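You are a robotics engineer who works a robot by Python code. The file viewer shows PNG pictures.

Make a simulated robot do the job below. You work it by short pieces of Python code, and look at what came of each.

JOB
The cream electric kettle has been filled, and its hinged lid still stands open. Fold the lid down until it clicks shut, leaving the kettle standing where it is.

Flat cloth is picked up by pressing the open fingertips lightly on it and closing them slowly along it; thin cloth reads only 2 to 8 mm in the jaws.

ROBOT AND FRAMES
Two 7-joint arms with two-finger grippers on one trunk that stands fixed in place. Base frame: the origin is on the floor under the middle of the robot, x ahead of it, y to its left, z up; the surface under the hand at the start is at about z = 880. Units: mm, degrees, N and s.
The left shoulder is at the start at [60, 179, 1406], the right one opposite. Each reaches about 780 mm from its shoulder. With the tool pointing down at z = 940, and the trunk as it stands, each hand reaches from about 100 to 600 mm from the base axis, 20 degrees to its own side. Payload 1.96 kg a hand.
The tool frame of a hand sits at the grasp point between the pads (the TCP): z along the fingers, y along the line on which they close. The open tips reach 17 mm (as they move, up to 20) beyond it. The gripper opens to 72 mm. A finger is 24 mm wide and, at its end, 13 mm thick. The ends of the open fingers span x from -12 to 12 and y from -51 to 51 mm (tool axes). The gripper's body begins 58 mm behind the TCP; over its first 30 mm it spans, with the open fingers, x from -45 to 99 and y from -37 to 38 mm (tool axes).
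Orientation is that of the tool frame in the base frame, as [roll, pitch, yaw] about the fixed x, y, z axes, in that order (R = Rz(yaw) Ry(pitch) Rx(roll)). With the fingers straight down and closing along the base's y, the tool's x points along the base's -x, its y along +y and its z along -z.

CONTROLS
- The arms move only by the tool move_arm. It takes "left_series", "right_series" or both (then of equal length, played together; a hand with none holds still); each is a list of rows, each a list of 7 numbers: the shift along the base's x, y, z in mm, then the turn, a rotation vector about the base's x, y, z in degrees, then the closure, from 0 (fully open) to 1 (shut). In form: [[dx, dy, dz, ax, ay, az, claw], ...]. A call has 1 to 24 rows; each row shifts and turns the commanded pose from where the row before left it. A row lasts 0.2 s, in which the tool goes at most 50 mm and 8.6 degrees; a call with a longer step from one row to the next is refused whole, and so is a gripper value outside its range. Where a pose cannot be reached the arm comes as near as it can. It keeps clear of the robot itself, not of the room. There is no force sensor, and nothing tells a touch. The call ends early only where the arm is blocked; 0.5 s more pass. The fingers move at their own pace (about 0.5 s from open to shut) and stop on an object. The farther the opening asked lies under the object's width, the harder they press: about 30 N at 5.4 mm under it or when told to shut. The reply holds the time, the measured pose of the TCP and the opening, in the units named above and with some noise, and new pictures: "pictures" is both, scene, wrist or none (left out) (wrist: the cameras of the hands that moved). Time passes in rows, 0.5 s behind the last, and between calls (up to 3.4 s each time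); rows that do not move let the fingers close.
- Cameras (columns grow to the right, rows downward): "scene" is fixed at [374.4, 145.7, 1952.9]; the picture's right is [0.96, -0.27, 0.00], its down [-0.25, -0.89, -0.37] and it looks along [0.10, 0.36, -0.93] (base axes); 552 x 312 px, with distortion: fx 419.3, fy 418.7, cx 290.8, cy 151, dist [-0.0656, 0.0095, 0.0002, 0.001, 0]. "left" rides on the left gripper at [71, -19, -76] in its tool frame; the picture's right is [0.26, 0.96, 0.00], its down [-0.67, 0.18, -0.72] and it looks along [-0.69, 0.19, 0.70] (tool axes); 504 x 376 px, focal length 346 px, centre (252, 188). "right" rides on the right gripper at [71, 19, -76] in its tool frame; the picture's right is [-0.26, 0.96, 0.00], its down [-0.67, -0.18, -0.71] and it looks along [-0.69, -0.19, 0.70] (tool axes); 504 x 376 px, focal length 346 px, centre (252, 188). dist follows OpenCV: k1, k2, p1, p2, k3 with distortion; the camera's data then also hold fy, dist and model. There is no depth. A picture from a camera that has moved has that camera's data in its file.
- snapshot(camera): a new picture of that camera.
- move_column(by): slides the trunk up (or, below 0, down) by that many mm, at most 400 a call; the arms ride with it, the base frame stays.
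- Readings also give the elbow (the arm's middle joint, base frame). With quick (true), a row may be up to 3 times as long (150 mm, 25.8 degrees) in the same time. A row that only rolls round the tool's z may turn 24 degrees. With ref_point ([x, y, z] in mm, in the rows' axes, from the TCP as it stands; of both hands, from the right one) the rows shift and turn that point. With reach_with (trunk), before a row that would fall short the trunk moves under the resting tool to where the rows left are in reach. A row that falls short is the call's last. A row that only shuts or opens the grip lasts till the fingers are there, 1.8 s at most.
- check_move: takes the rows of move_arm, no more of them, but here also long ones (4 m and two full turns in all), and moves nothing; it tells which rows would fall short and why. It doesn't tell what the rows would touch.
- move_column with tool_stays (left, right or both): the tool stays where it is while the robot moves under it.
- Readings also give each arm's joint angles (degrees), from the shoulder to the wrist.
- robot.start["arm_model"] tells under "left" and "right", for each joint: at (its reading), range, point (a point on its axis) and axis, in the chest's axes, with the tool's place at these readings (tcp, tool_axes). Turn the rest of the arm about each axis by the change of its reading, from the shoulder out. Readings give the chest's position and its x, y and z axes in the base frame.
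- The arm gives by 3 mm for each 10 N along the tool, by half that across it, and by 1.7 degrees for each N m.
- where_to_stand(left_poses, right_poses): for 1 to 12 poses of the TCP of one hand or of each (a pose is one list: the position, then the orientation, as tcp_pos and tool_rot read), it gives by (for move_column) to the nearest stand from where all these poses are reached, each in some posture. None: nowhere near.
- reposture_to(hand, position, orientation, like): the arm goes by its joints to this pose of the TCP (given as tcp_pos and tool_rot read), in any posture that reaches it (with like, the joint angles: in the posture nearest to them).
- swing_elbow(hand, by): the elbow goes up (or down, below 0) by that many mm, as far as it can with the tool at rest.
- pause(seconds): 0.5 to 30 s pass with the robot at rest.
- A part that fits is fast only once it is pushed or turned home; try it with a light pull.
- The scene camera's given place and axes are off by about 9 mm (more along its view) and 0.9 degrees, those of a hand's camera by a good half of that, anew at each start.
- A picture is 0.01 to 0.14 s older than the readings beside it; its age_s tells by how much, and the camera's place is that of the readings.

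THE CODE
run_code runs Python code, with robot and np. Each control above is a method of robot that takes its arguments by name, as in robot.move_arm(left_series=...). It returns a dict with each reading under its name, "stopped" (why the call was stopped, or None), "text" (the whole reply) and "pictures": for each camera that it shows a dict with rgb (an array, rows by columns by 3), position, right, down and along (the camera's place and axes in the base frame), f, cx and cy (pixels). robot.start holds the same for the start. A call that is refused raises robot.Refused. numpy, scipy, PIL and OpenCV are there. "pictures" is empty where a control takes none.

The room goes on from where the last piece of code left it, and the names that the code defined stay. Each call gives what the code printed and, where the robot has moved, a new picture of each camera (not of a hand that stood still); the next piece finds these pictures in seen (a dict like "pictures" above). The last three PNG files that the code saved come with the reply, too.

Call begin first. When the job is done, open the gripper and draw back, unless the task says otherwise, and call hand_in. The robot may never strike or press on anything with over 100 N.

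Request:
begin()

```text
The code runs in /workdir/runs/start0.
clock: 0.0
left_tcp_pos: [245.8, 377.6, 1337.5]
left_tool_rot: [-179.9, 0.0, 180.0]
left_finger_gap: 72.0
left_joint angles: [40.2, -8.4, -6.7, 133.3, -1.2, 55.0, -46.2]
left_elbow: [55.0, 179.6, 1676.4]
right_tcp_pos: [460.9, 55.8, 1345.0]
right_tool_rot: [180.0, 0.1, -180.0]
right_finger_gap: 71.8
right_joint angles: [15.7, 54.5, 76.2, 84.1, 127.1, -82.3, -118.6]
right_elbow: [286.5, -209.8, 1558.2]
trunk travel left (down, up): [-951.0, 39.0]
chest position: [1.3, 1.4, 1405.5]
chest axes: [[1.0, 0.0, -0.0014], [0.0, 1.0, -0.0008], [0.0014, 0.0008, 1.0]]
at 0 s; pictures: scene, right, left
```

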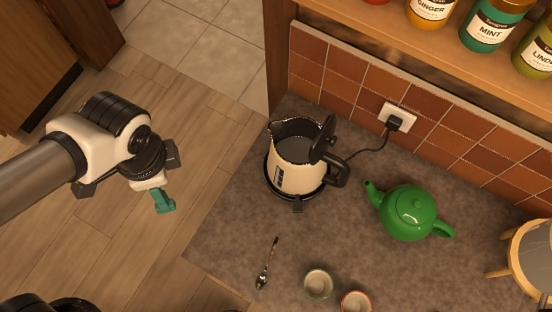

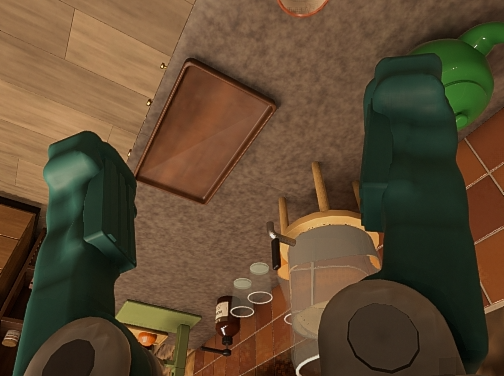

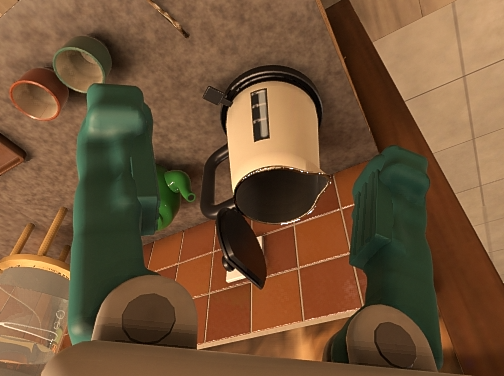

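```python
from PIL import Image
import cv2, json
S=robot.start
print(S.keys())
for k,p in S['pictures'].items():
    print(k,{a:(b if a!='rgb' else b.shape) for a,b in p.items()})
print(S['arm_model'])
def crop(p,box,s,name):
    im=Image.fromarray(p['rgb']).crop(box); im=im.resize((im.width*s,im.height*s),Image.BICUBIC); im.save(name)
crop(S['pictures']['scene'],(230,80,410,240),6,'a.png')
crop(S['pictures']['left'],(170,50,360,310),4,'b.png')
```

```text
dict_keys(['stopped', 'text', 'clock', 'left_tcp_pos', 'left_tool_rot', 'left_finger_gap', 'left_joint angles', 'left_elbow', 'right_tcp_pos', 'right_tool_rot', 'right_finger_gap', 'right_joint angles', 'right_elbow', 'trunk travel left (down, up)', 'chest position', 'chest axes', 'pictures', 'arm_model'])
scene {'position': array([ 374.4,  145.7, 1952.9]), 'right': array([ 0.9618, -0.2739,  0.    ]), 'down': array([-0.2541, -0.8922, -0.3734]), 'along': array([ 0.1023,  0.3591, -0.9277]), 'f': 419.3, 'cx': 290.8, 'cy': 151.0, 'fy': 418.7, 'dist': array([-0.0656,  0.0095,  0.0002,  0.001 ,  0.    ]), 'model': 'radial', 'age_s': 0.072, 'rgb': (312, 552, 3)}
right {'position': array([ 390. ,   75.8, 1420.9]), 'right': array([ 0.2637,  0.9646, -0.0026]), 'down': array([ 0.6747, -0.1824,  0.7152]), 'along': array([ 0.6894, -0.1904, -0.699 ]), 'f': 346.5, 'cx': 252.0, 'cy': 188.0, 'age_s': 0.043, 'rgb': (376, 504, 3)}
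left {'position': array([ 175.9,  360.5, 1414.8]), 'right': array([-0.2625,  0.9649, -0.0016]), 'down': array([0.6745, 0.1847, 0.7148]), 'along': array([ 0.6901,  0.1865, -0.6993]), 'f': 346.5, 'cx': 252.0, 'cy': 188.0, 'age_s': 0.032, 'rgb': (376, 504, 3)}
{'left': {'at': [40.24, -8.36, -6.75, 133.3, -1.19, 55.0, -46.23], 'range': [[-129.0, 129.0], [-18.0, 155.0], [-147.0, 147.0], [2.0, 147.0], [-164.0, 164.0], [-115.0, 55.0], [-172.0, 172.0]], 'point': [[58.2, 177.5, -99.4], [58.1, 177.4, 0.6], [49.0, 169.8, 80.7], [51.0, 176.9, 272.7], [121.0, 251.0, 243.7], [241.8, 377.0, 121.9], [241.9, 377.1, 51.9]], 'axis': [[-0.0014, -0.0008, 1.0], [-0.646, 0.7634, -0.0003], [0.1123, 0.0947, -0.9892], [-0.7302, 0.683, -0.0175], [-0.5675, -0.5921, 0.5722], [-0.7222, 0.6917, -0.0006], [-0.0016, -0.0009, 1.0]], 'slides': [False, False, False, False, False, False, False], 'tcp': [242.1, 377.2, -66.1], 'tool_axes': [[-1.0, -0.0001, -0.0016], [-0.0001, 1.0, 0.0009], [0.0016, 0.0009, -1.0]]}, 'right': {'at': [15.72, 54.49, 76.2, 84.1, 127.07, -82.31, -118.62], 'range': [[-129.0, 129.0], [-18.0, 155.0], [-147.0, 147.0], [2.0, 147.0], [-164.0, 164.0], [-115.0, 55.0], [-172.0, 172.0]], 'point': [[58.2, -179.6, -99.7], [58.1, -179.7, 0.3], [121.4, -197.6, 47.4], [283.1, -208.3, 150.7], [356.2, -132.0, 158.2], [457.3, 53.2, 130.0], [457.4, 53.3, 60.0]], 'axis': [[0.0014, 0.0008, -1.0], [0.2709, 0.9626, 0.0011], [0.7827, -0.221, 0.5818], [-0.4794, 0.3819, 0.7901], [0.4752, 0.8699, -0.1321], [0.8777, -0.4792, 0.0012], [0.0019, 0.001, -1.0]], 'slides': [False, False, False, False, False, False, False], 'tcp': [457.7, 53.4, -58.0], 'tool_axes': [[-1.0, 0.0003, -0.0019], [0.0003, 1.0, 0.001], [0.0019, 0.001, -1.0]]}}
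at 0 s; pictures: a.png, b.png
```

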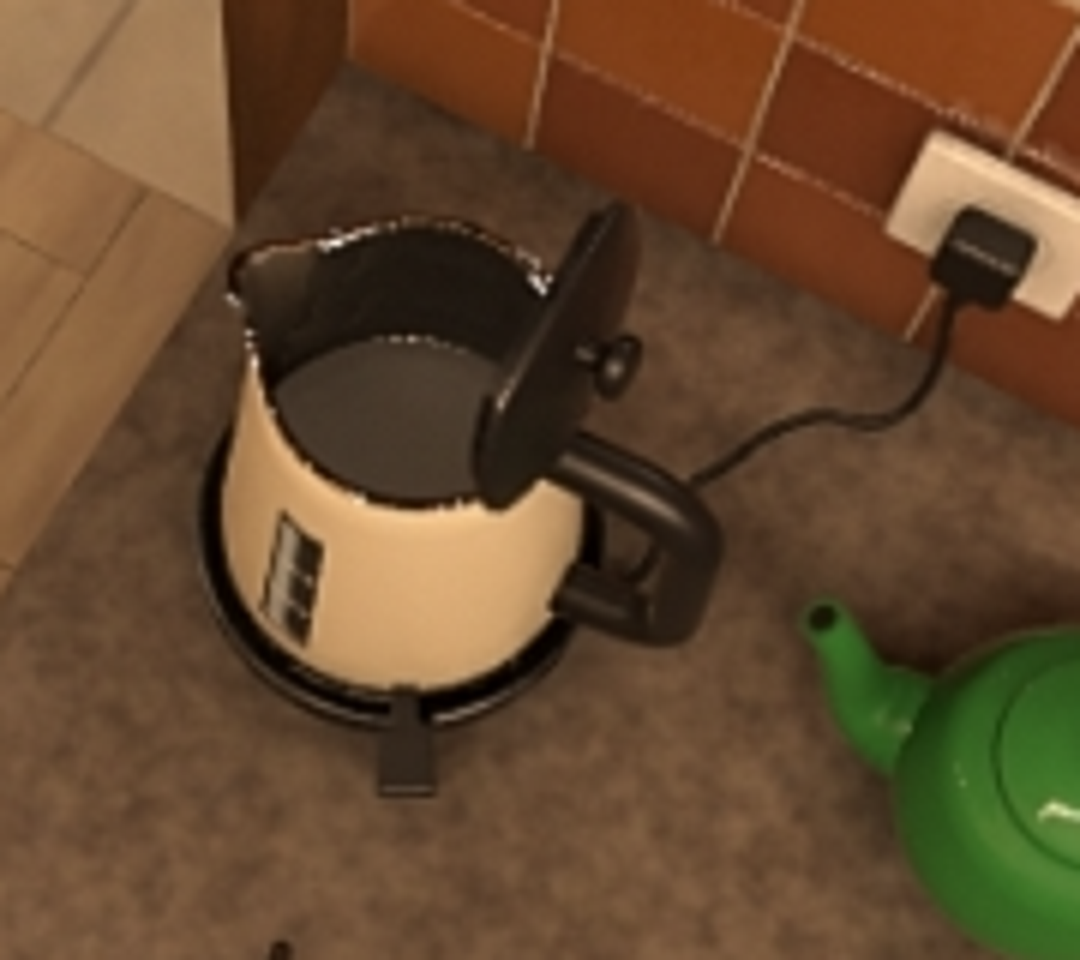

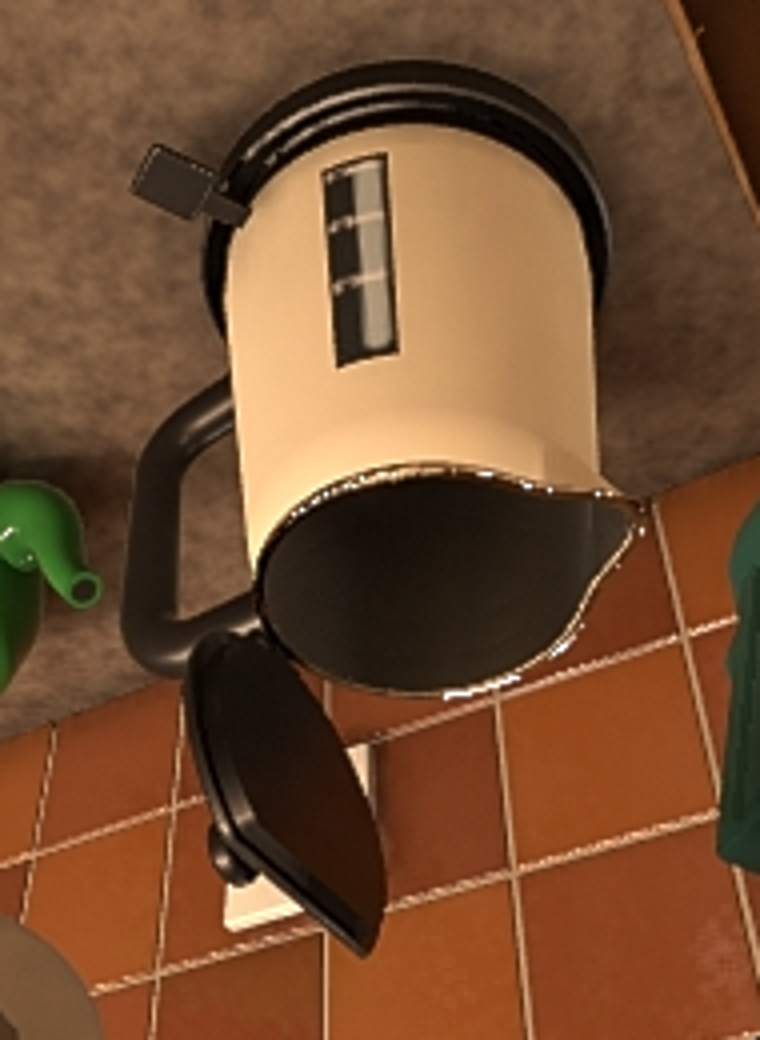

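```python
def ray(p,uv):
    u,v=uv
    if 'dist' in p:
        K=np.array([[p['f'],0,p['cx']],[0,p.get('fy',p['f']),p['cy']],[0,0,1]])
        x,y=cv2.undistortPoints(np.array([[[u,v]]],float),K,np.array(p['dist']))[0,0]
    else:
        x,y=(u-p['cx'])/p['f'],(v-p['cy'])/p['f']
    d=x*np.array(p['right'])+y*np.array(p['down'])+np.array(p['along'])
    return np.array(p['position'],float),d/np.linalg.norm(d)
def proj(p,X):
    X=np.atleast_2d(X)-p['position']
    z=X@p['along'];x=X@p['right']/z;y=X@p['down']/z
    if 'dist' in p:
        k1,k2,p1,p2,k3=p['dist'];r2=x*x+y*y;k=1+k1*r2+k2*r2**2+k3*r2**3
        x,y=x*k+2*p1*x*y+p2*(r2+2*x*x),y*k+p1*(r2+2*y*y)+2*p2*x*y
    return np.c_[p['cx']+p['f']*x,p['cy']+p.get('fy',p['f'])*y]
def tri(obs):
    A=np.zeros((3,3));b=np.zeros(3);R=[ray(p,uv) for p,uv in obs]
    for o,d in R:
        M=np.eye(3)-np.outer(d,d);A+=M;b+=M@o
    X=np.linalg.solve(A,b)
    return X.round(1),[round(float(np.linalg.norm(np.cross(X-o,d))),1) for o,d in R]
def onz(p,uv,z):
    o,d=ray(p,uv);return (o+d*(z-o[2])/d[2]).round(1)
sc=S['pictures']['scene'];l0=S['pictures']['left']
cs=lambda x,y:(230+x/6-.5,80+y/6-.5)
cl=lambda x,y:(170+x/4-.5,50+y/4-.5)
for n,a,b in [('spout',(235,265),(645,512)),('lidtip',(620,205),(368,955)),('knob',(620,362),(228,858)),('switch',(408,795),(145,170)),('teaspout',(822,618),(87,590)),('win_top_l',(285,512),(398,353)),('win_bot_r',(305,645),(323,170))]:
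    print(n,tri([(sc,cs(*a)),(l0,cl(*b))]))
for uv in [(288,91),(181,258),(250,300),(400,152),(550,225)]:
    print(uv,onz(sc,uv,880))
crop(sc,(0,0,552,312),3,'a.png')
```

```text
spout (array([ 438.7,  541. , 1106.7]), [8.4, 8.4])
lidtip (array([ 560. ,  483.4, 1202. ]), [6.9, 6.9])
knob (array([ 545.3,  434.9, 1184.4]), [7.9, 7.9])
switch (array([454.1, 368.6, 955.8]), [5.3, 5.3])
teaspout (array([ 625.9,  378.8, 1011.4]), [5.6, 5.6])
win_top_l (array([ 432.1,  458.4, 1063.7]), [7.2, 7.2])
win_bot_r (array([429.6, 433.2, 970.4]), [8.5, 8.5])
(288, 91) [536.8 745.9 880. ]
(181, 258) [146.4 356.8 880. ]
(250, 300) [290.  212.1 880. ]
(400, 152) [782.4 475.4 880. ]
(550, 225) [1092.1  171.3  880. ]
at 0 s; pictures: a.png
```

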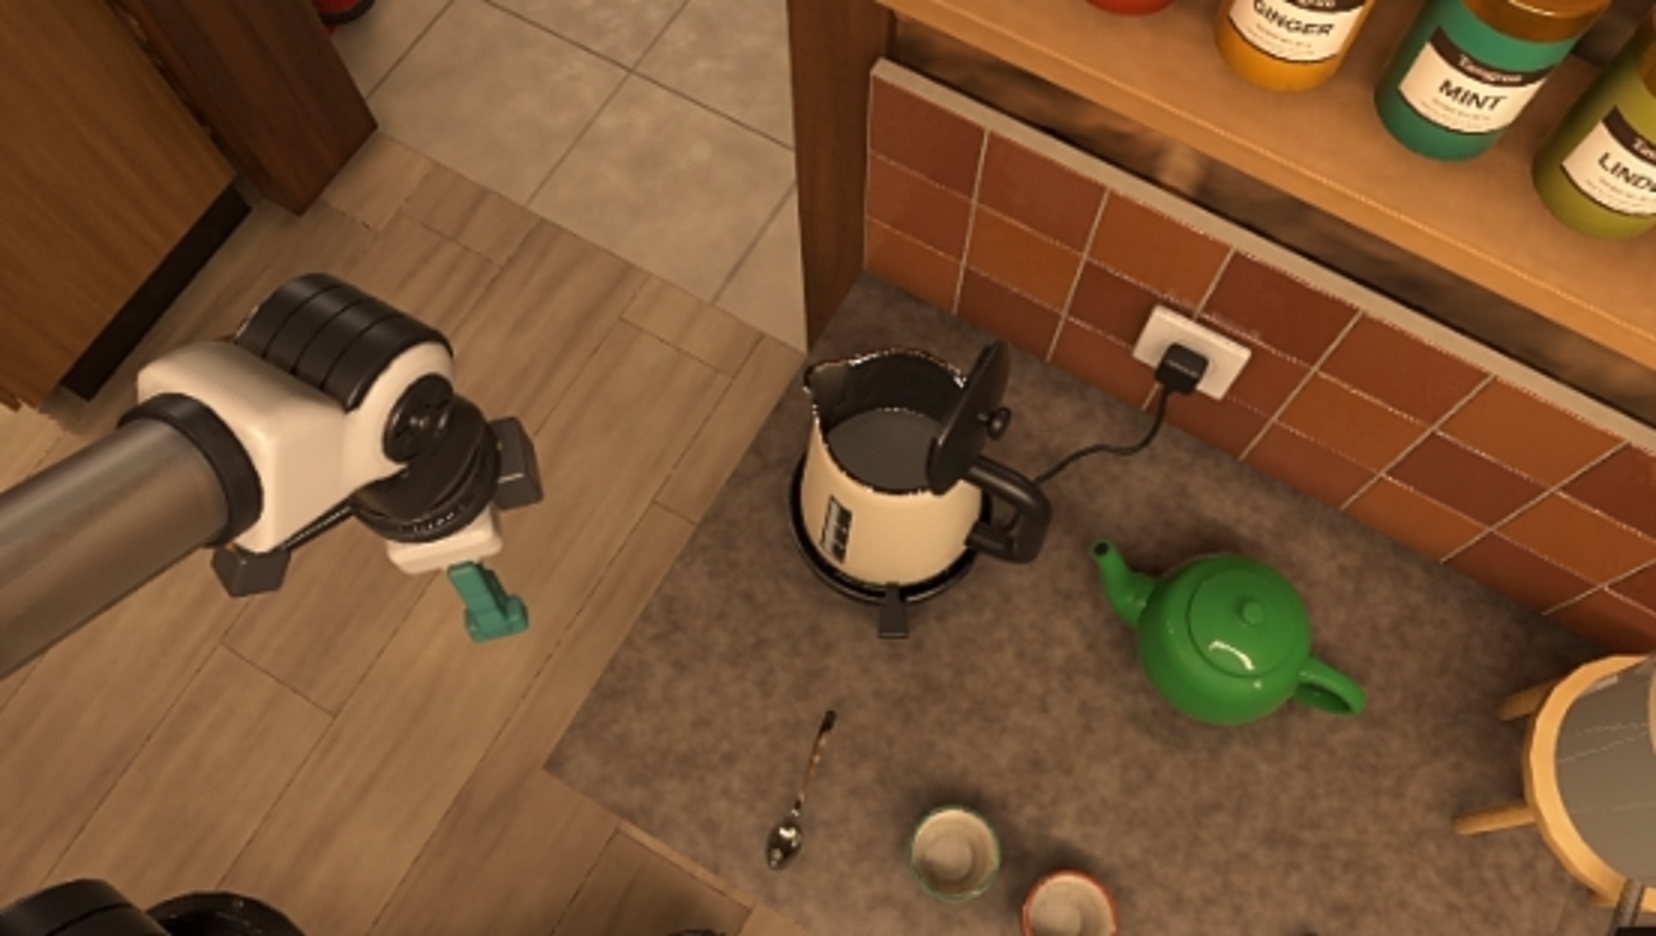

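```python
from scipy.spatial.transform import Rotation as Rot
cur={'left':(np.array(S['left_tcp_pos'],float),Rot.from_euler('xyz',[180,0,180],degrees=True))}
last=S
def rows_to(p0,R0,p1,R1,claw,step=30,astep=6):
    dp=np.array(p1,float)-p0; rv=(R1*R0.inv()).as_rotvec(degrees=True)
    n=int(max(1,np.ceil(np.linalg.norm(dp)/step),np.ceil(np.linalg.norm(rv)/astep)))
    return [list(dp/n)+list(rv/n)+[claw] for _ in range(n)]
def rd(r):
    print('t',r['clock'],'stopped',r['stopped'],'pos',r['left_tcp_pos'],'rot',r['left_tool_rot'],'gap',r['left_finger_gap'],'j',r['left_joint angles'],'elb',r['left_elbow'])
def goto(p1,R1=None,claw=0,step=30,astep=6,pics='both'):
    global last
    p0,R0=cur['left']
    if R1 is None:R1=R0
    rows=rows_to(p0,R0,p1,R1,claw,step,astep)
    for i in range(0,len(rows),24):
        r=robot.move_arm(left_series=rows[i:i+24],pictures=pics)
        last=r;rd(r)
        if r['stopped']:
            print(r['text'])
            cur['left']=(np.array(r['left_tcp_pos'],float),Rot.from_euler('xyz',r['left_tool_rot'],degrees=True));return r
    cur['left']=(np.array(p1,float),R1)
    return r
Rd=Rot.from_euler('xyz',[180,0,180],degrees=True)
def ori(yaw,tilt): # yaw about z; tilt: fingers lean forward
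    return Rot.from_euler('z',yaw,degrees=True)*Rot.from_euler('y',-tilt,degrees=True)*Rd
views=[l0]
r=goto([290,370,1300],ori(15,25));views.append(r['pictures']['left'])
Image.fromarray(views[-1]['rgb']).resize((1008,752),Image.BICUBIC).save('a.png')
```

```text
t 2.1 stopped None pos [287.7, 370.5, 1300.9] rot [-180.0, 24.9, -165.1] gap 72.0 j [35.0, -9.9, -13.3, 146.7, 28.5, 24.4, -57.9] elb [41.4, 179.7, 1679.3]
at 2 s; pictures: scene, left, a.png
```

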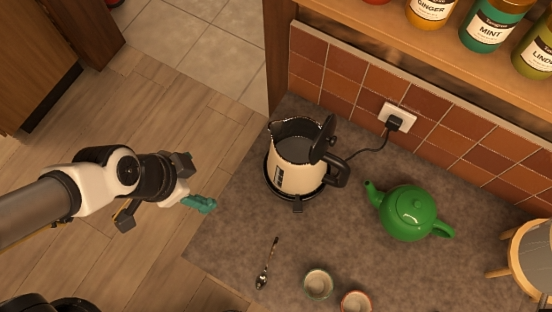

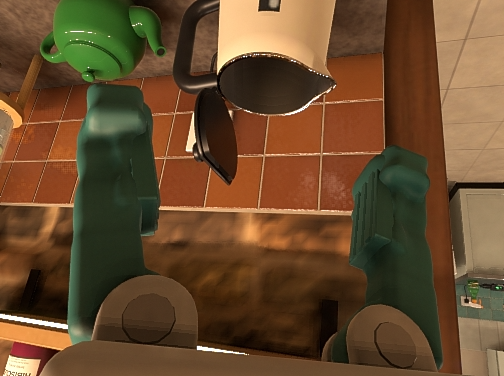

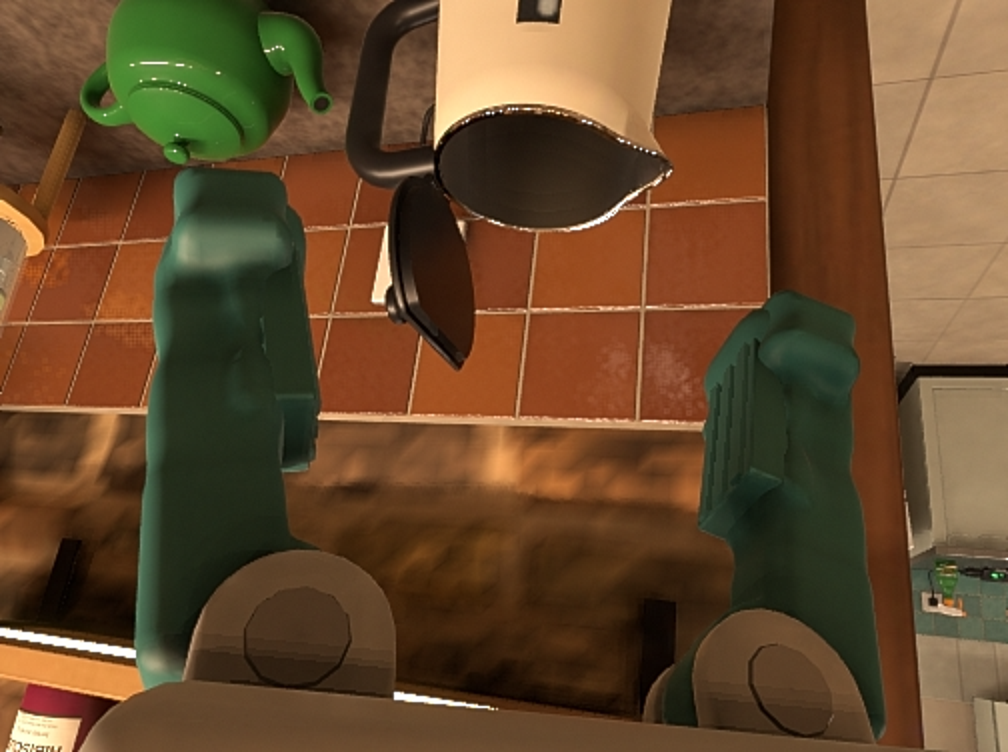

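```python
r=goto([450,330,1290],ori(50,10));views.append(r['pictures']['left'])
Image.fromarray(views[-1]['rgb']).resize((1512,1128),Image.BICUBIC).save('a.png')
```

```text
t 4.0 stopped None pos [450.7, 328.4, 1291.2] rot [-180.0, 9.9, -129.7] gap 72.0 j [22.3, 19.3, 4.0, 110.0, -9.6, 42.6, 38.3] elb [172.5, 222.7, 1650.0]
at 4 s; pictures: scene, left, a.png
```

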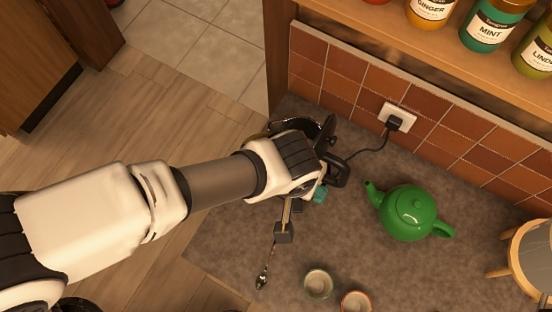

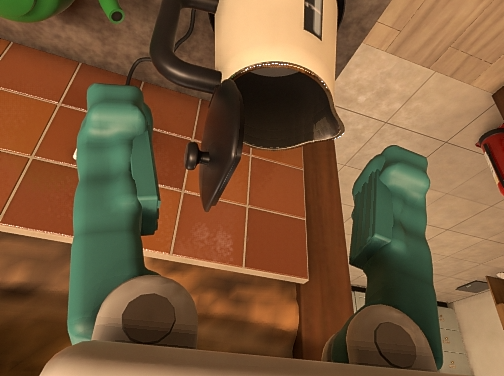

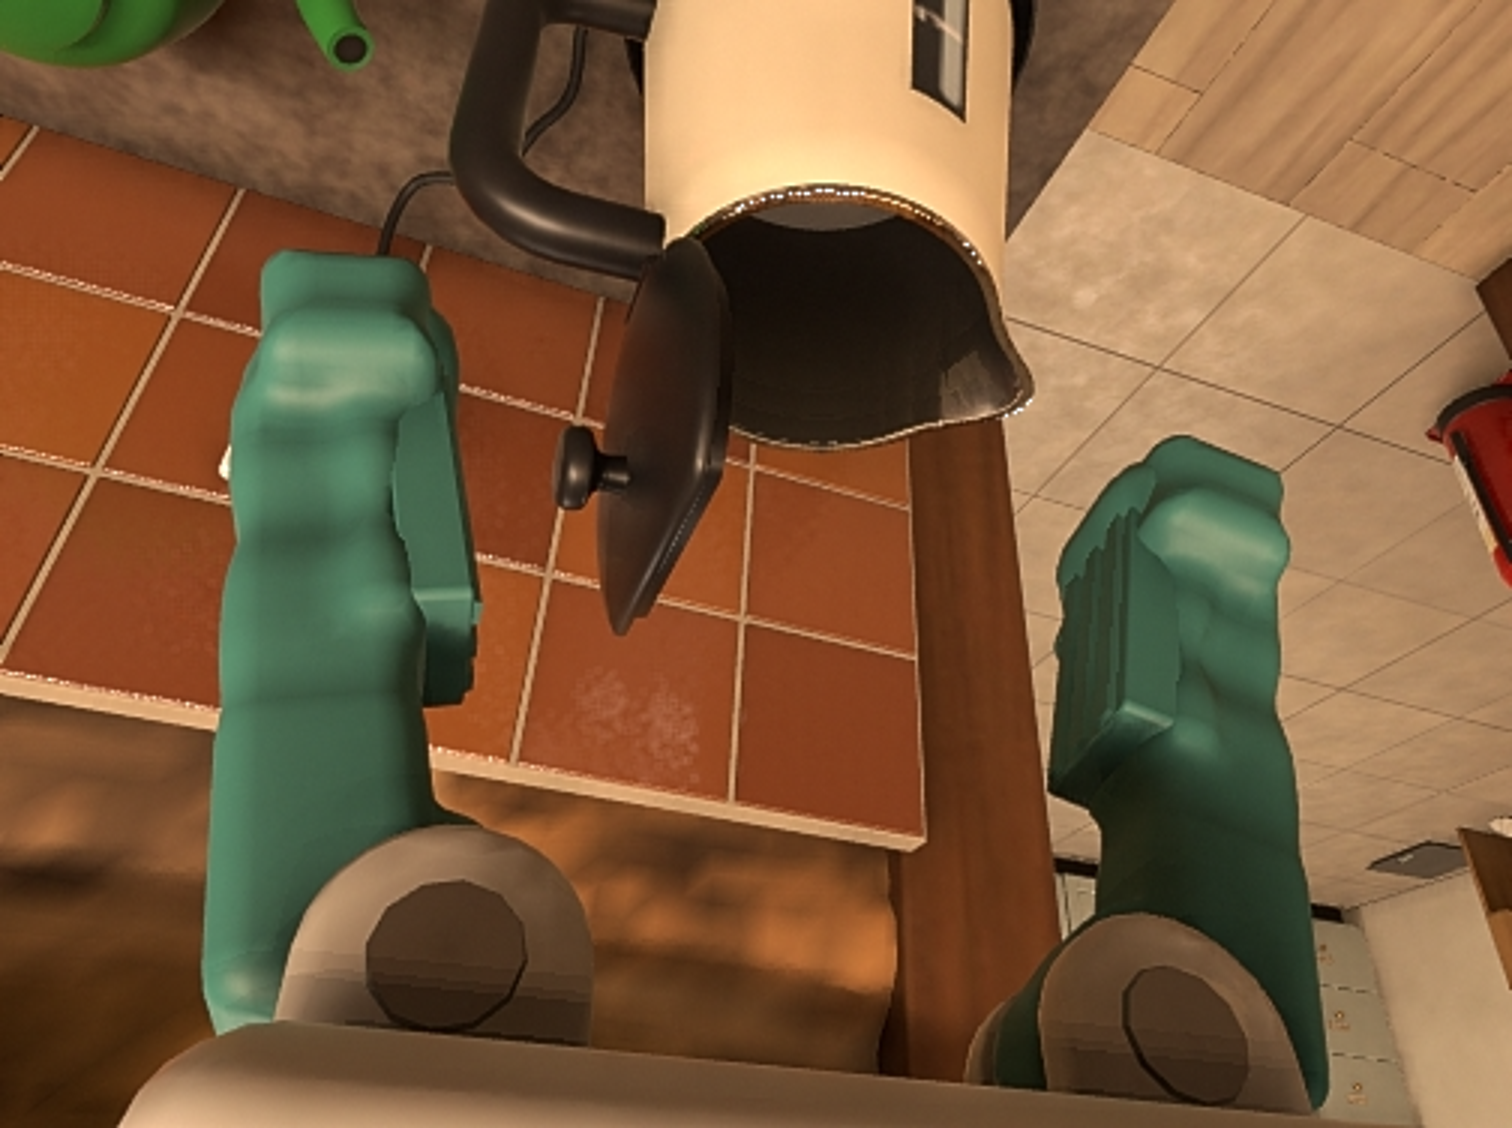

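```python
r=goto([430,420,1290],ori(32,-8));views.append(r['pictures']['left'])
Image.fromarray(views[-1]['rgb']).resize((1512,1128),Image.BICUBIC).save('a.png')
v2=lambda x,y:(x/2-.5,y/2-.5)
v3=lambda x,y:(x/3-.5,y/3-.5)
feat={'spout':[cl(645,512),v2(672,166),v3(1032,396)],
'lidtip':[cl(368,955),v2(459,369),v3(620,634)],
'teaspout':[cl(87,590),v2(321,102),v3(349,48)],
'win':[cl(398,353),v2(560,23),v3(966,122)],
'win2':[cl(337,367),v2(516,22),v3(912,90)],
}
for k,v in feat.items():
    print(k,tri(list(zip(views,v))))
print('tilecorner',tri([(views[1],v2(766,105)),(sc,(287.5,90.5))]))
```

```text
t 5.2 stopped None pos [437.6, 380.1, 1290.5] rot [179.4, -0.1, -140.2] gap 72.0 j [28.1, 26.2, 0.1, 99.2, -0.7, 54.7, 12.1] elb [194.0, 248.6, 1634.7]
spout (array([ 449.5,  537.8, 1089.2]), [2.9, 1.4, 3.7])
lidtip (array([ 571.8,  479.6, 1192.9]), [1.0, 1.1, 0.8])
teaspout (array([654.5, 371.8, 982.9]), [2.7, 2.0, 1.7])
win (array([ 447.3,  456.2, 1037.7]), [1.5, 1.0, 2.3])
win2 (array([ 459.8,  437.7, 1037.5]), [1.8, 1.4, 1.4])
tilecorner (array([538.9, 729.4, 889.1]), [12.8, 12.8])
at 5 s; pictures: scene, left, a.png
```

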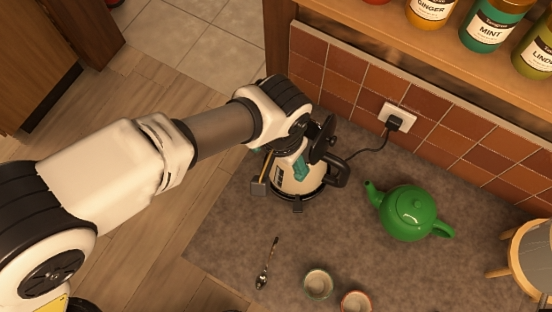

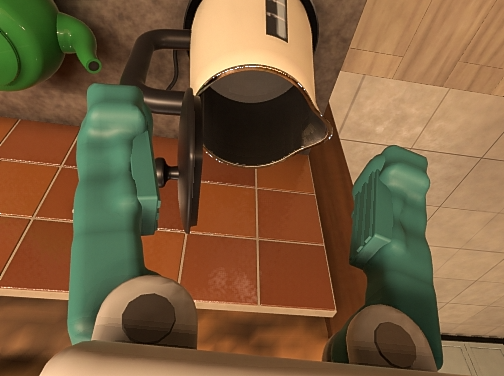

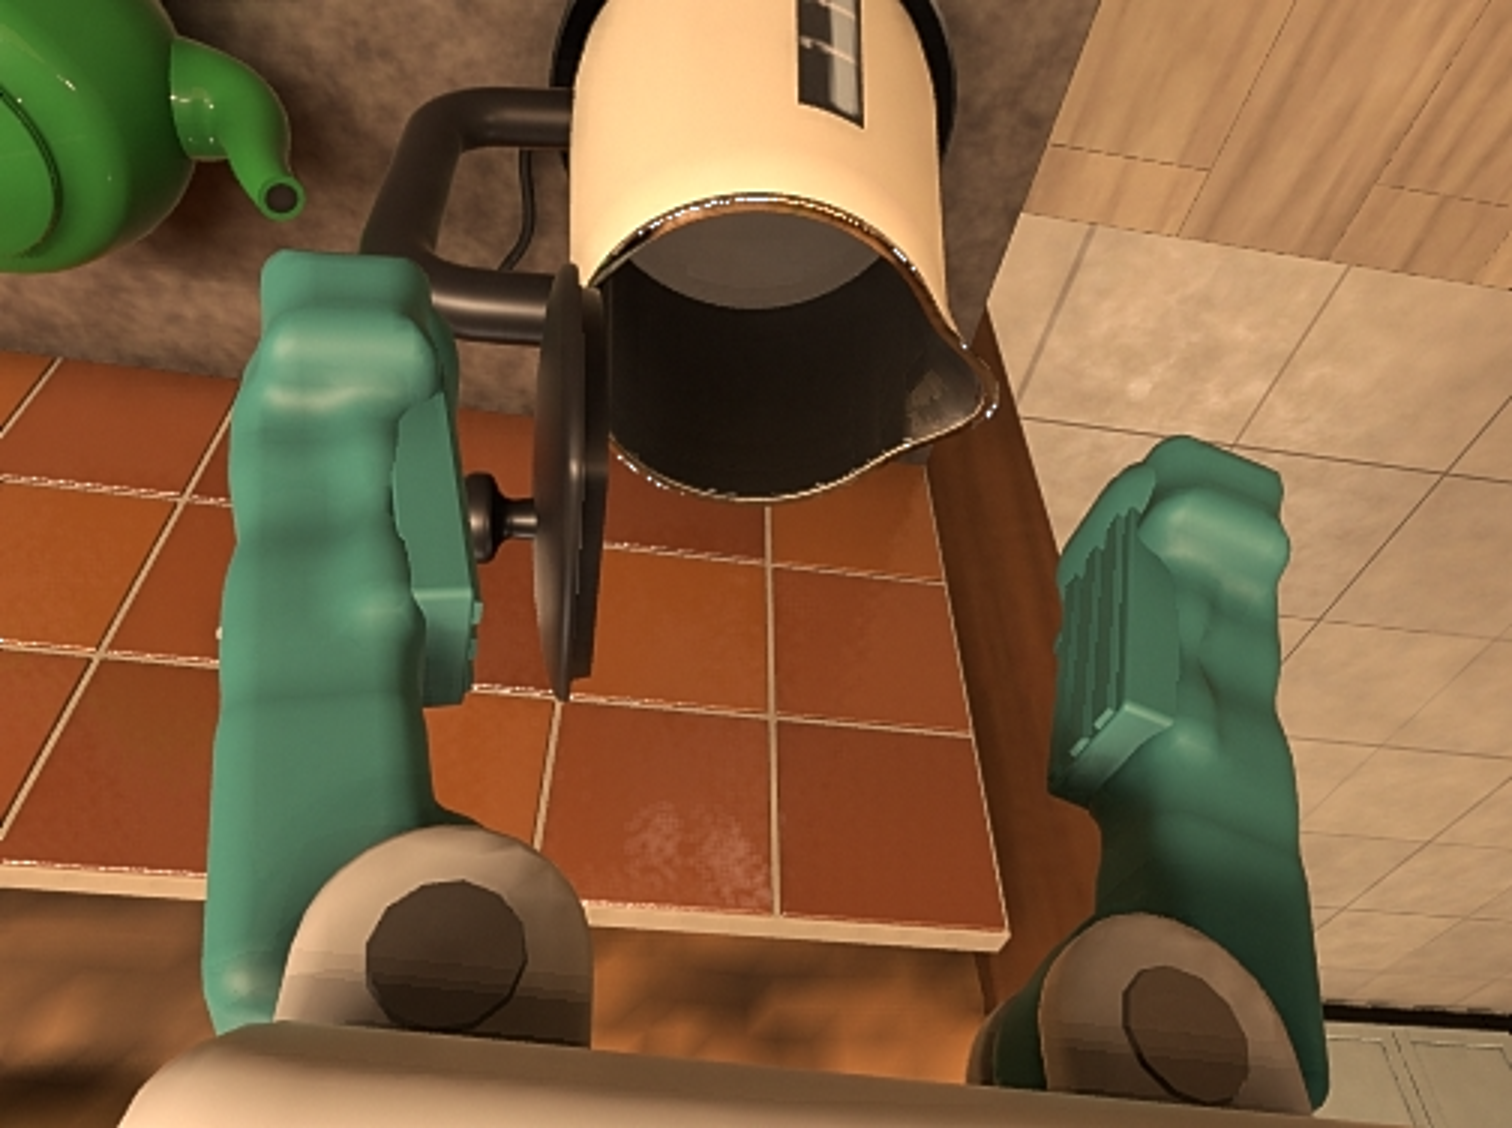

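```python
print(last['text'])
from scipy.optimize import least_squares
obs={ 'teaspout':{0:cl(87,590),1:v2(321,102),2:v3(349,48),3:v3(281,196)},
'win':{0:cl(398,353),1:v2(560,23),2:v3(966,122),3:v3(864,127)},
'win2':{0:cl(337,367),1:v2(516,22),2:v3(912,90),3:v3(799,102)},
't11':{0:cl(684,636),1:v2(647,206),2:v3(752,466),3:v3(769,562)},
't12':{0:cl(718,815),1:v2(644,307),2:v3(744,620),3:v3(773,716)},
't22':{0:cl(513,872),1:v2(528,311),2:v3(549,574),3:v3(558,699)},
't02':{1:v2(769,303),2:v3(916,657),3:v3(973,737)},
't01':{1:v2(768,199),2:v3(911,508),3:v3(946,582)},
't13':{1:v2(638,421),2:v3(732,802),3:v3(777,915)},
'lidtip':{0:cl(368,955),1:v2(459,369),2:v3(620,634),3:v3(564,699)},
'spout':{0:cl(645,514),1:v2(673,167),2:v3(1032,396),3:v3(997,398)},
}
def adj(p,x):
    Rc=np.c_[p['right'],p['down'],p['along']]
    R2=Rc@Rot.from_rotvec(x[:3],degrees=True).as_matrix()
    q=dict(p);q['position']=p['position']+Rc@x[3:6];q['right'],q['down'],q['along']=R2.T
    return q
names=list(obs)
X0=np.array([tri([(views[i],uv) for i,uv in obs[n].items()])[0] for n in names])
def res(x):
    V=[adj(p,x[:6]) for p in views];X=x[6:].reshape(-1,3);o=[]
    for n,P in zip(names,X):
        for i,uv in obs[n].items(): o+=list((proj(V[i],P)[0]-uv)/(0.7 if n not in('spout','lidtip') else 1.5))
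    return np.r_[o,x[:3]/0.35,x[3:6]/3.5]
x0=np.r_[np.zeros(6),X0.ravel()]
s=least_squares(res,x0);print(np.std(res(x0)),np.std(s.fun),s.x[:6].round(2))
cal=s.x[:6]
for n,a,b in zip(names,X0,s.x[6:].reshape(-1,3)):print(n,a,b.round(1))
```

```text
clock: 5.2
left_tcp_pos: [437.6, 380.1, 1290.5]
left_tool_rot: [179.4, -0.1, -140.2]
left_finger_gap: 72.0
left_joint angles: [28.1, 26.2, 0.1, 99.2, -0.7, 54.7, 12.1]
left_elbow: [194.0, 248.6, 1634.7]
left hand out of reach, approached as far as the arm can: row 3 (row 3: joint 6 at its end (1 is at the shoulder); short by 4.0 mm and 1.0 degrees)
right_tcp_pos: [461.9, 56.1, 1346.9]
right_tool_rot: [-179.9, 0.0, -180.0]
right_finger_gap: 71.8
right_joint angles: [15.8, 54.4, 76.3, 84.3, 127.1, -82.3, -118.5]
right_elbow: [286.7, -207.5, 1554.8]
left joints allow a turn about the tool's z of: [190.0, -160.0]
trunk travel left (down, up): [-951.0, 39.0]
chest position: [3.4, 0.2, 1405.9]
chest axes: [[1.0, 0.0, -0.0023], [0.0, 1.0, -0.0005], [0.0023, 0.0005, 1.0]]
1.0898459224726131 0.6268339432957705 [-0.25 -0.23  0.22 -3.88  2.46 -3.14]
teaspout [651.7 371.2 985.1] [654.2 367.  991. ]
win [ 446.5  455.6 1038.5] [ 450.5  453.  1042.2]
win2 [ 459.   437.2 1038.2] [ 462.9  434.4 1042.4]
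t11 [620.6 655.8 972.7] [625.1 651.8 979. ]
t12 [ 618.9  653.9 1075.8] [ 623.4  649.9 1081.8]
t22 [ 693.4  586.8 1072.9] [ 696.6  581.6 1079.8]
t02 [ 550.4  725.5 1073.1] [ 557.   725.6 1077.4]
t01 [548.  722.5 975.2] [554.7 722.8 978.9]
t13 [ 619.4  654.6 1173.4] [ 625.1  652.2 1178.7]
lidtip [ 571.2  479.3 1193. ] [ 574.   474.7 1198.8]
spout [ 448.9  537.1 1089.9] [ 453.2  534.4 1094.1]
at 5 s; pictures: none, as the robot has not moved
```

```python
cur['left']=(np.array(last['left_tcp_pos'],float),Rot.from_euler('xyz',last['left_tool_rot'],degrees=True))
V=[adj(p,cal) for p in views]
rim={3:[v3(*a) for a in [(600,272),(650,226),(700,202),(760,194),(820,203),(870,228),(910,264),(620,460),(660,486),(720,499),(760,500),(820,490)]],
2:[v3(*a) for a in [(700,225),(750,198),(820,185),(880,194),(940,222),(980,260),(740,435),(790,447),(840,449),(890,440)]],
1:[v2(*a) for a in [(436,160),(450,128),(480,110),(520,104),(560,109),(600,123),(470,213),(510,227),(550,231),(590,224)]],
0:[cl(*a) for a in [(258,590),(275,530),(320,490),(380,467),(440,463),(500,474),(300,665),(360,690),(420,696),(480,692),(540,668)]]}
for nm,VV in(('raw',views),('cal',V)):
    def rr(x):
        return [np.linalg.norm(onzf(VV[i],uv,x[2])[:2]-x[:2])-x[3] for i in rim for uv in rim[i]]
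    def onzf(p,uv,z):
        o,d=ray(p,uv);return o+d*(z-o[2])/d[2]
    s=least_squares(rr,[500,480,1090,60]);print(nm,s.x.round(1),np.std(s.fun))
    print(' knob',tri([(VV[2],v3(574,467)),(VV[3],v3(482,518)),(VV[0],cl(230,852)),(VV[1],v2(396,305))]))
    print(' stembase',tri([(VV[2],v3(626,473)),(VV[3],v3(538,519))]))
    print(' lid bottom tip',tri([(VV[2],v3(648,616)),(VV[3],v3(590,677))]))
    print(' lid low edge',tri([(VV[2],v3(686,238)),(VV[3],v3(570,264))]))
# shelf front edge
for z in (1350,1400,1450,1500):print(z,onz(sc,(293,0),z),onz(sc,(551,122),z))
print(ray(V[1],v2(0,645)),ray(V[1],v2(130,668)))
```

```text
raw [ 507.2  481.1 1088.2   58.7] 1.681450010451798
 knob (array([ 558.8,  429.7, 1170.4]), [1.4, 1.3, 1.0, 1.5])
 stembase (array([ 553.2,  444.5, 1161.3]), [0.1, 0.1])
 lid bottom tip (array([ 563.9,  481.5, 1186.4]), [0.3, 0.3])
 lid low edge (array([ 520.4,  411.8, 1109.3]), [0.6, 0.6])
cal [ 512.5  479.5 1090.8   59.5] 1.0033627863841115
 knob (array([ 561.4,  425.2, 1176. ]), [0.8, 1.8, 0.5, 1.0])
 stembase (array([ 556.4,  440.9, 1167.4]), [0.0, 0.0])
 lid bottom tip (array([ 567.2,  477.4, 1192.5]), [0.2, 0.2])
 lid low edge (array([ 523.6,  408.6, 1115.7]), [0.7, 0.7])
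1350 [ 526.5  665.2 1350. ] [ 863.8  311.9 1350. ]
1400 [ 513.8  622.1 1400. ] [ 823.2  298.1 1400. ]
1450 [ 501.2  579.  1450. ] [ 782.6  284.4 1450. ]
1500 [ 488.6  535.9 1500. ] [ 742.   270.6 1500. ]
(array([ 200.42266313,  323.24845673, 1344.90260134]), array([ 0.99202368, -0.0969284 ,  0.08058474])) (array([ 200.42266313,  323.24845673, 1344.90260134]), array([0.99476142, 0.03860536, 0.09465384]))
at 5 s; pictures: none, as the robot has not moved
```

```python
C=np.array([512,479.5,0]);ang=np.radians(137)
U=np.array([np.cos(ang),np.sin(ang),0]);A=np.array([np.sin(ang),-np.cos(ang),0]);Z=np.array([0,0,1.])
W=lambda u,a,z:C+u*U+a*A+z*Z
def loc(X):X=np.array(X)-C;return np.array([X@U,X@A,X[2]]).round(1)
for n,X in dict(spout=[453.2,534.4,1094.1],tip=[574,474.7,1198.8],knob=[561.4,425.2,1176],stem=[556.4,440.9,1167.4],bt=[567.2,477.4,1192.5],low=[523.6,408.6,1115.7]).items():print(n,loc(X))
print('near corner',loc(tri([(V[0],cl(232,832)),(V[1],v2(405,318)),(V[2],v3(712,474))])[0]))
Hu,Hz=-63,1095
def L(s,a,n,th):
    t=np.radians(th);return W(Hu+s*np.cos(t)-n*np.sin(t),a,Hz+s*np.sin(t)+n*np.cos(t))
def overlay(p,th,name,sc=3,extra=[]):
    im=cv2.resize(p['rgb'],None,fx=sc,fy=sc,interpolation=cv2.INTER_CUBIC)
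    t=np.linspace(0,2*np.pi,60)
    sets=[([W(59.5*np.cos(q),59.5*np.sin(q),1091) for q in t],(0,255,0)),
      ([L(min(63+60*np.cos(q),105),60*np.sin(q),2,th) for q in t],(0,255,255)),
      ([L(76+10*np.cos(q),10*np.sin(q),24,th) for q in t[::3]],(255,0,255)),(extra,(255,255,0))]
    for P,c in sets:
        if len(P):
            for uv in proj(p,np.array(P)):cv2.circle(im,tuple(int(x) for x in (uv+.5)*sc),2,c,-1)
    if name:Image.fromarray(im).save(name)
    return im
ims=[overlay(V[i],81,None)[0:950,350:1150] for i in (0,2,3)]
Image.fromarray(np.hstack(ims)).save('a.png')
p0,R0=cur['left'];R1=ori(47,15)
rows=[list(W(-115,0,1270)-p0)+list((R1*R0.inv()).as_rotvec(degrees=True))+[1],[0,0,-95,0,0,0,1],list(W(0,0,1140)-W(-115,0,1175))+[0,0,0,1]]
print(robot.check_move(left_series=rows)['text'])
```

```text
spout [  80.4    0.  1094.1]
tip [ -48.6   38.8 1198.8]
knob [ -73.2   -6.  1176. ]
stem [ -58.8    2.1 1167.4]
bt [ -41.8   36.1 1192.5]
low [ -56.8  -43.9 1115.7]
near corner [ -43.5  -46.2 1201.9]
every row is in reach
at 5 s; pictures: scene
```

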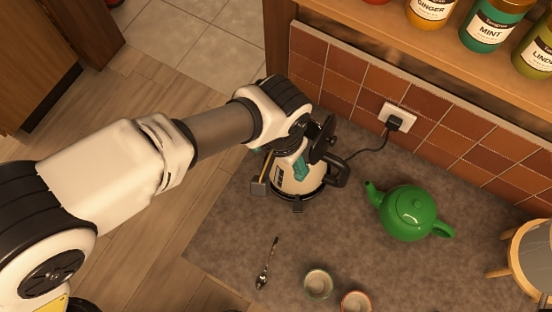

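View /workdir/runs/start0/a.png

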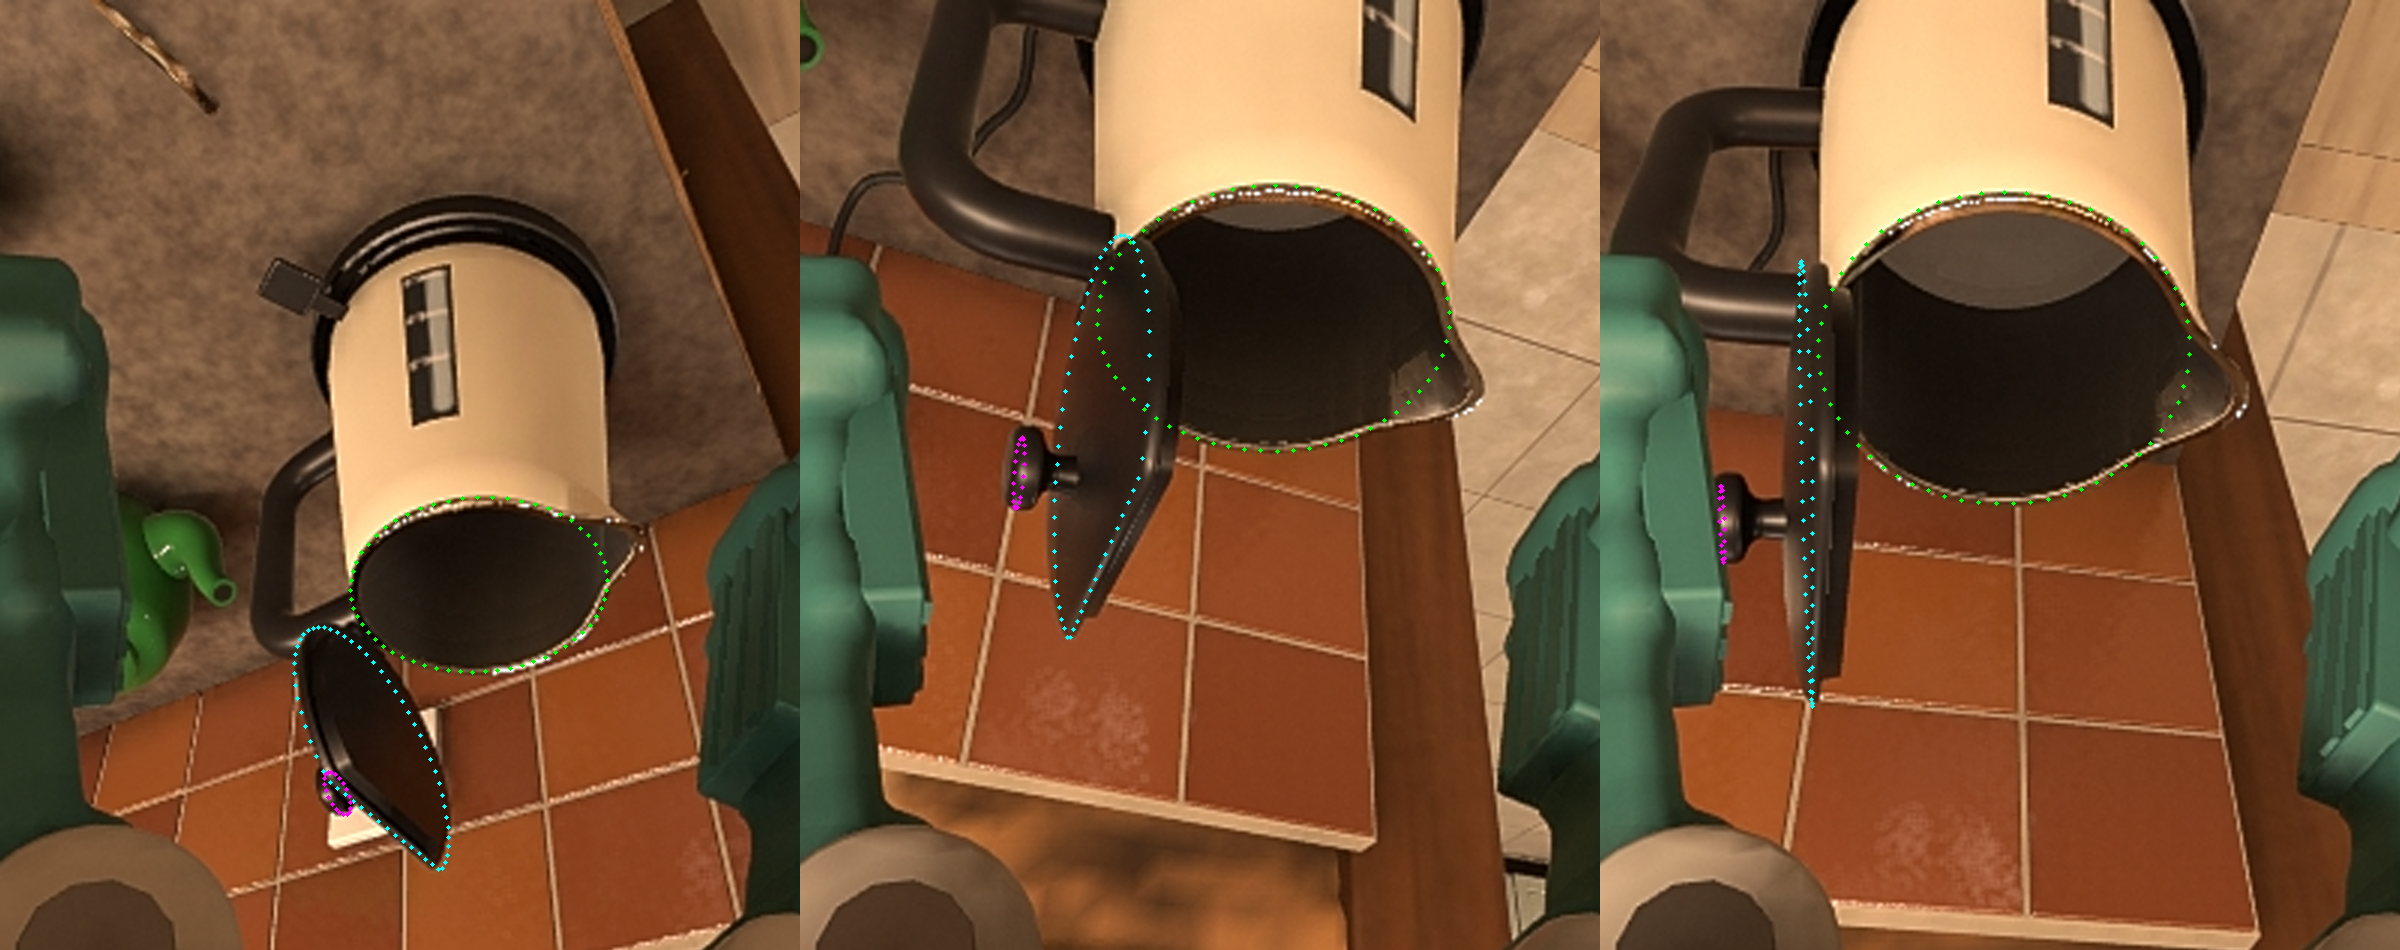

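```python
Hu=-61
def goto(p1,R1=None,claw=1,step=30,astep=6,pics='both'):
    global last
    p0,R0=cur['left']
    if R1 is None:R1=R0
    rows=rows_to(p0,R0,p1,R1,claw,step,astep)
    assert len(rows)<=24
    r=robot.move_arm(left_series=rows,pictures=pics);last=r;rd(r);print('  local',loc(r['left_tcp_pos']))
    if r['stopped'] or 'out of reach' in r['text']:
        print(r['text'])
        cur['left']=(np.array(r['left_tcp_pos'],float),Rot.from_euler('xyz',r['left_tool_rot'],degrees=True));raise RuntimeError('short')
    cur['left']=(np.array(p1,float),R1)
    return r
goto(W(-115,-40,1270),ori(47,15),pics='none')
r=goto(W(-115,-3,1215),step=15)
overlay(adj(r['pictures']['left'],cal),81,'a.png');
```

```text
t 6.9 stopped None pos [568.9, 372.5, 1270.1] rot [179.7, 15.2, -133.0] gap 0.0 j [15.4, 43.2, -4.4, 76.7, -6.0, 46.9, 32.4] elb [262.8, 234.0, 1580.5]
  local [-114.6  -39.4 1270.1]
t 8.4 stopped None pos [594.2, 399.5, 1215.0] rot [179.8, 14.9, -133.0] gap 0.0 j [17.9, 56.0, -4.0, 64.8, -5.2, 45.9, 30.5] elb [290.7, 257.7, 1526.6]
  local [-114.7   -2.4 1215. ]
at 8 s; pictures: scene, left, a.png
```

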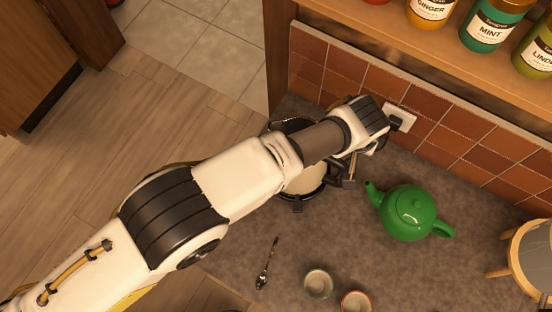

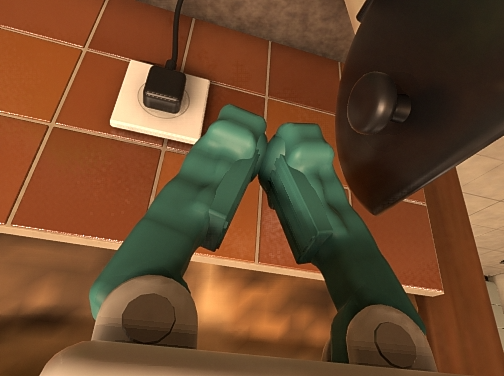

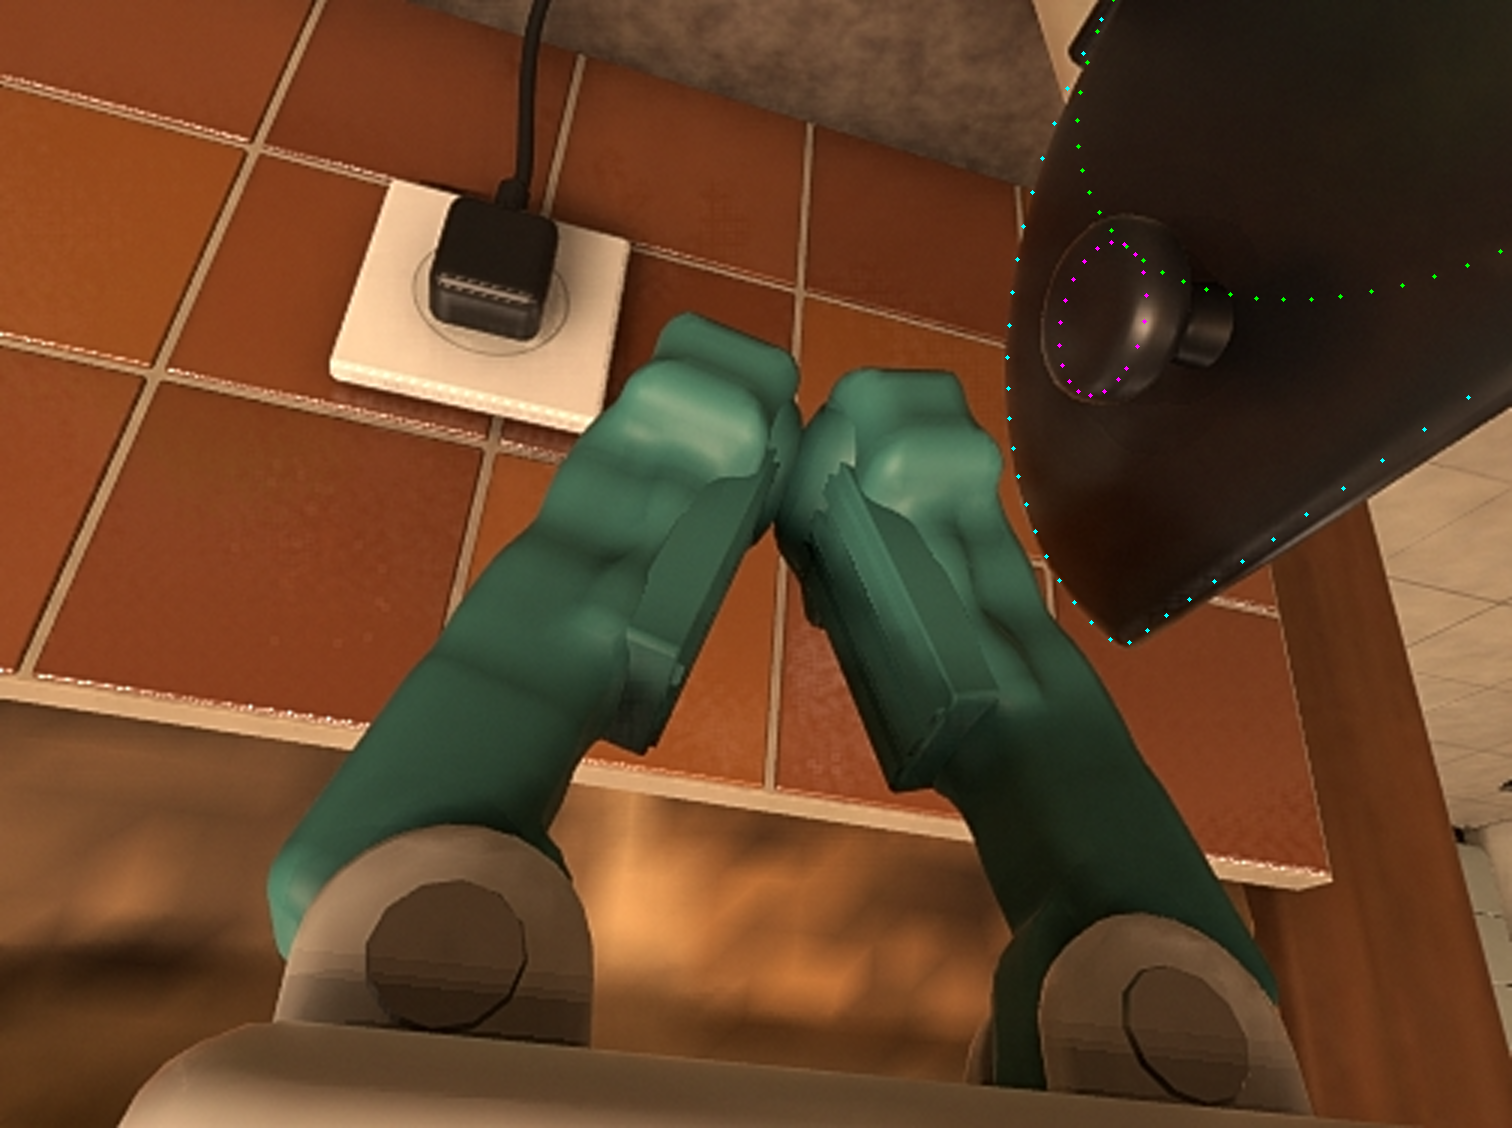

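```python
goto(W(-110,-4,1182),step=12,pics='none')
r=goto(W(-62,-4,1184),step=5)
overlay(adj(r['pictures']['left'],cal),60,'a.png');
```

```text
t 9.5 stopped None pos [587.9, 403.6, 1180.2] rot [179.7, 15.1, -133.0] gap 0.0 j [18.3, 59.3, -4.2, 65.5, -5.1, 41.8, 30.4] elb [297.0, 259.3, 1517.2]
  local [-107.3   -3.7 1180.2]
t 11.7 stopped None pos [554.9, 435.0, 1183.9] rot [179.8, 15.1, -133.0] gap 0.0 j [23.3, 54.9, -3.6, 73.3, -4.6, 37.8, 25.4] elb [280.7, 275.4, 1534.1]
  local [ -61.7   -3.3 1183.9]
at 12 s; pictures: scene, left, a.png
```

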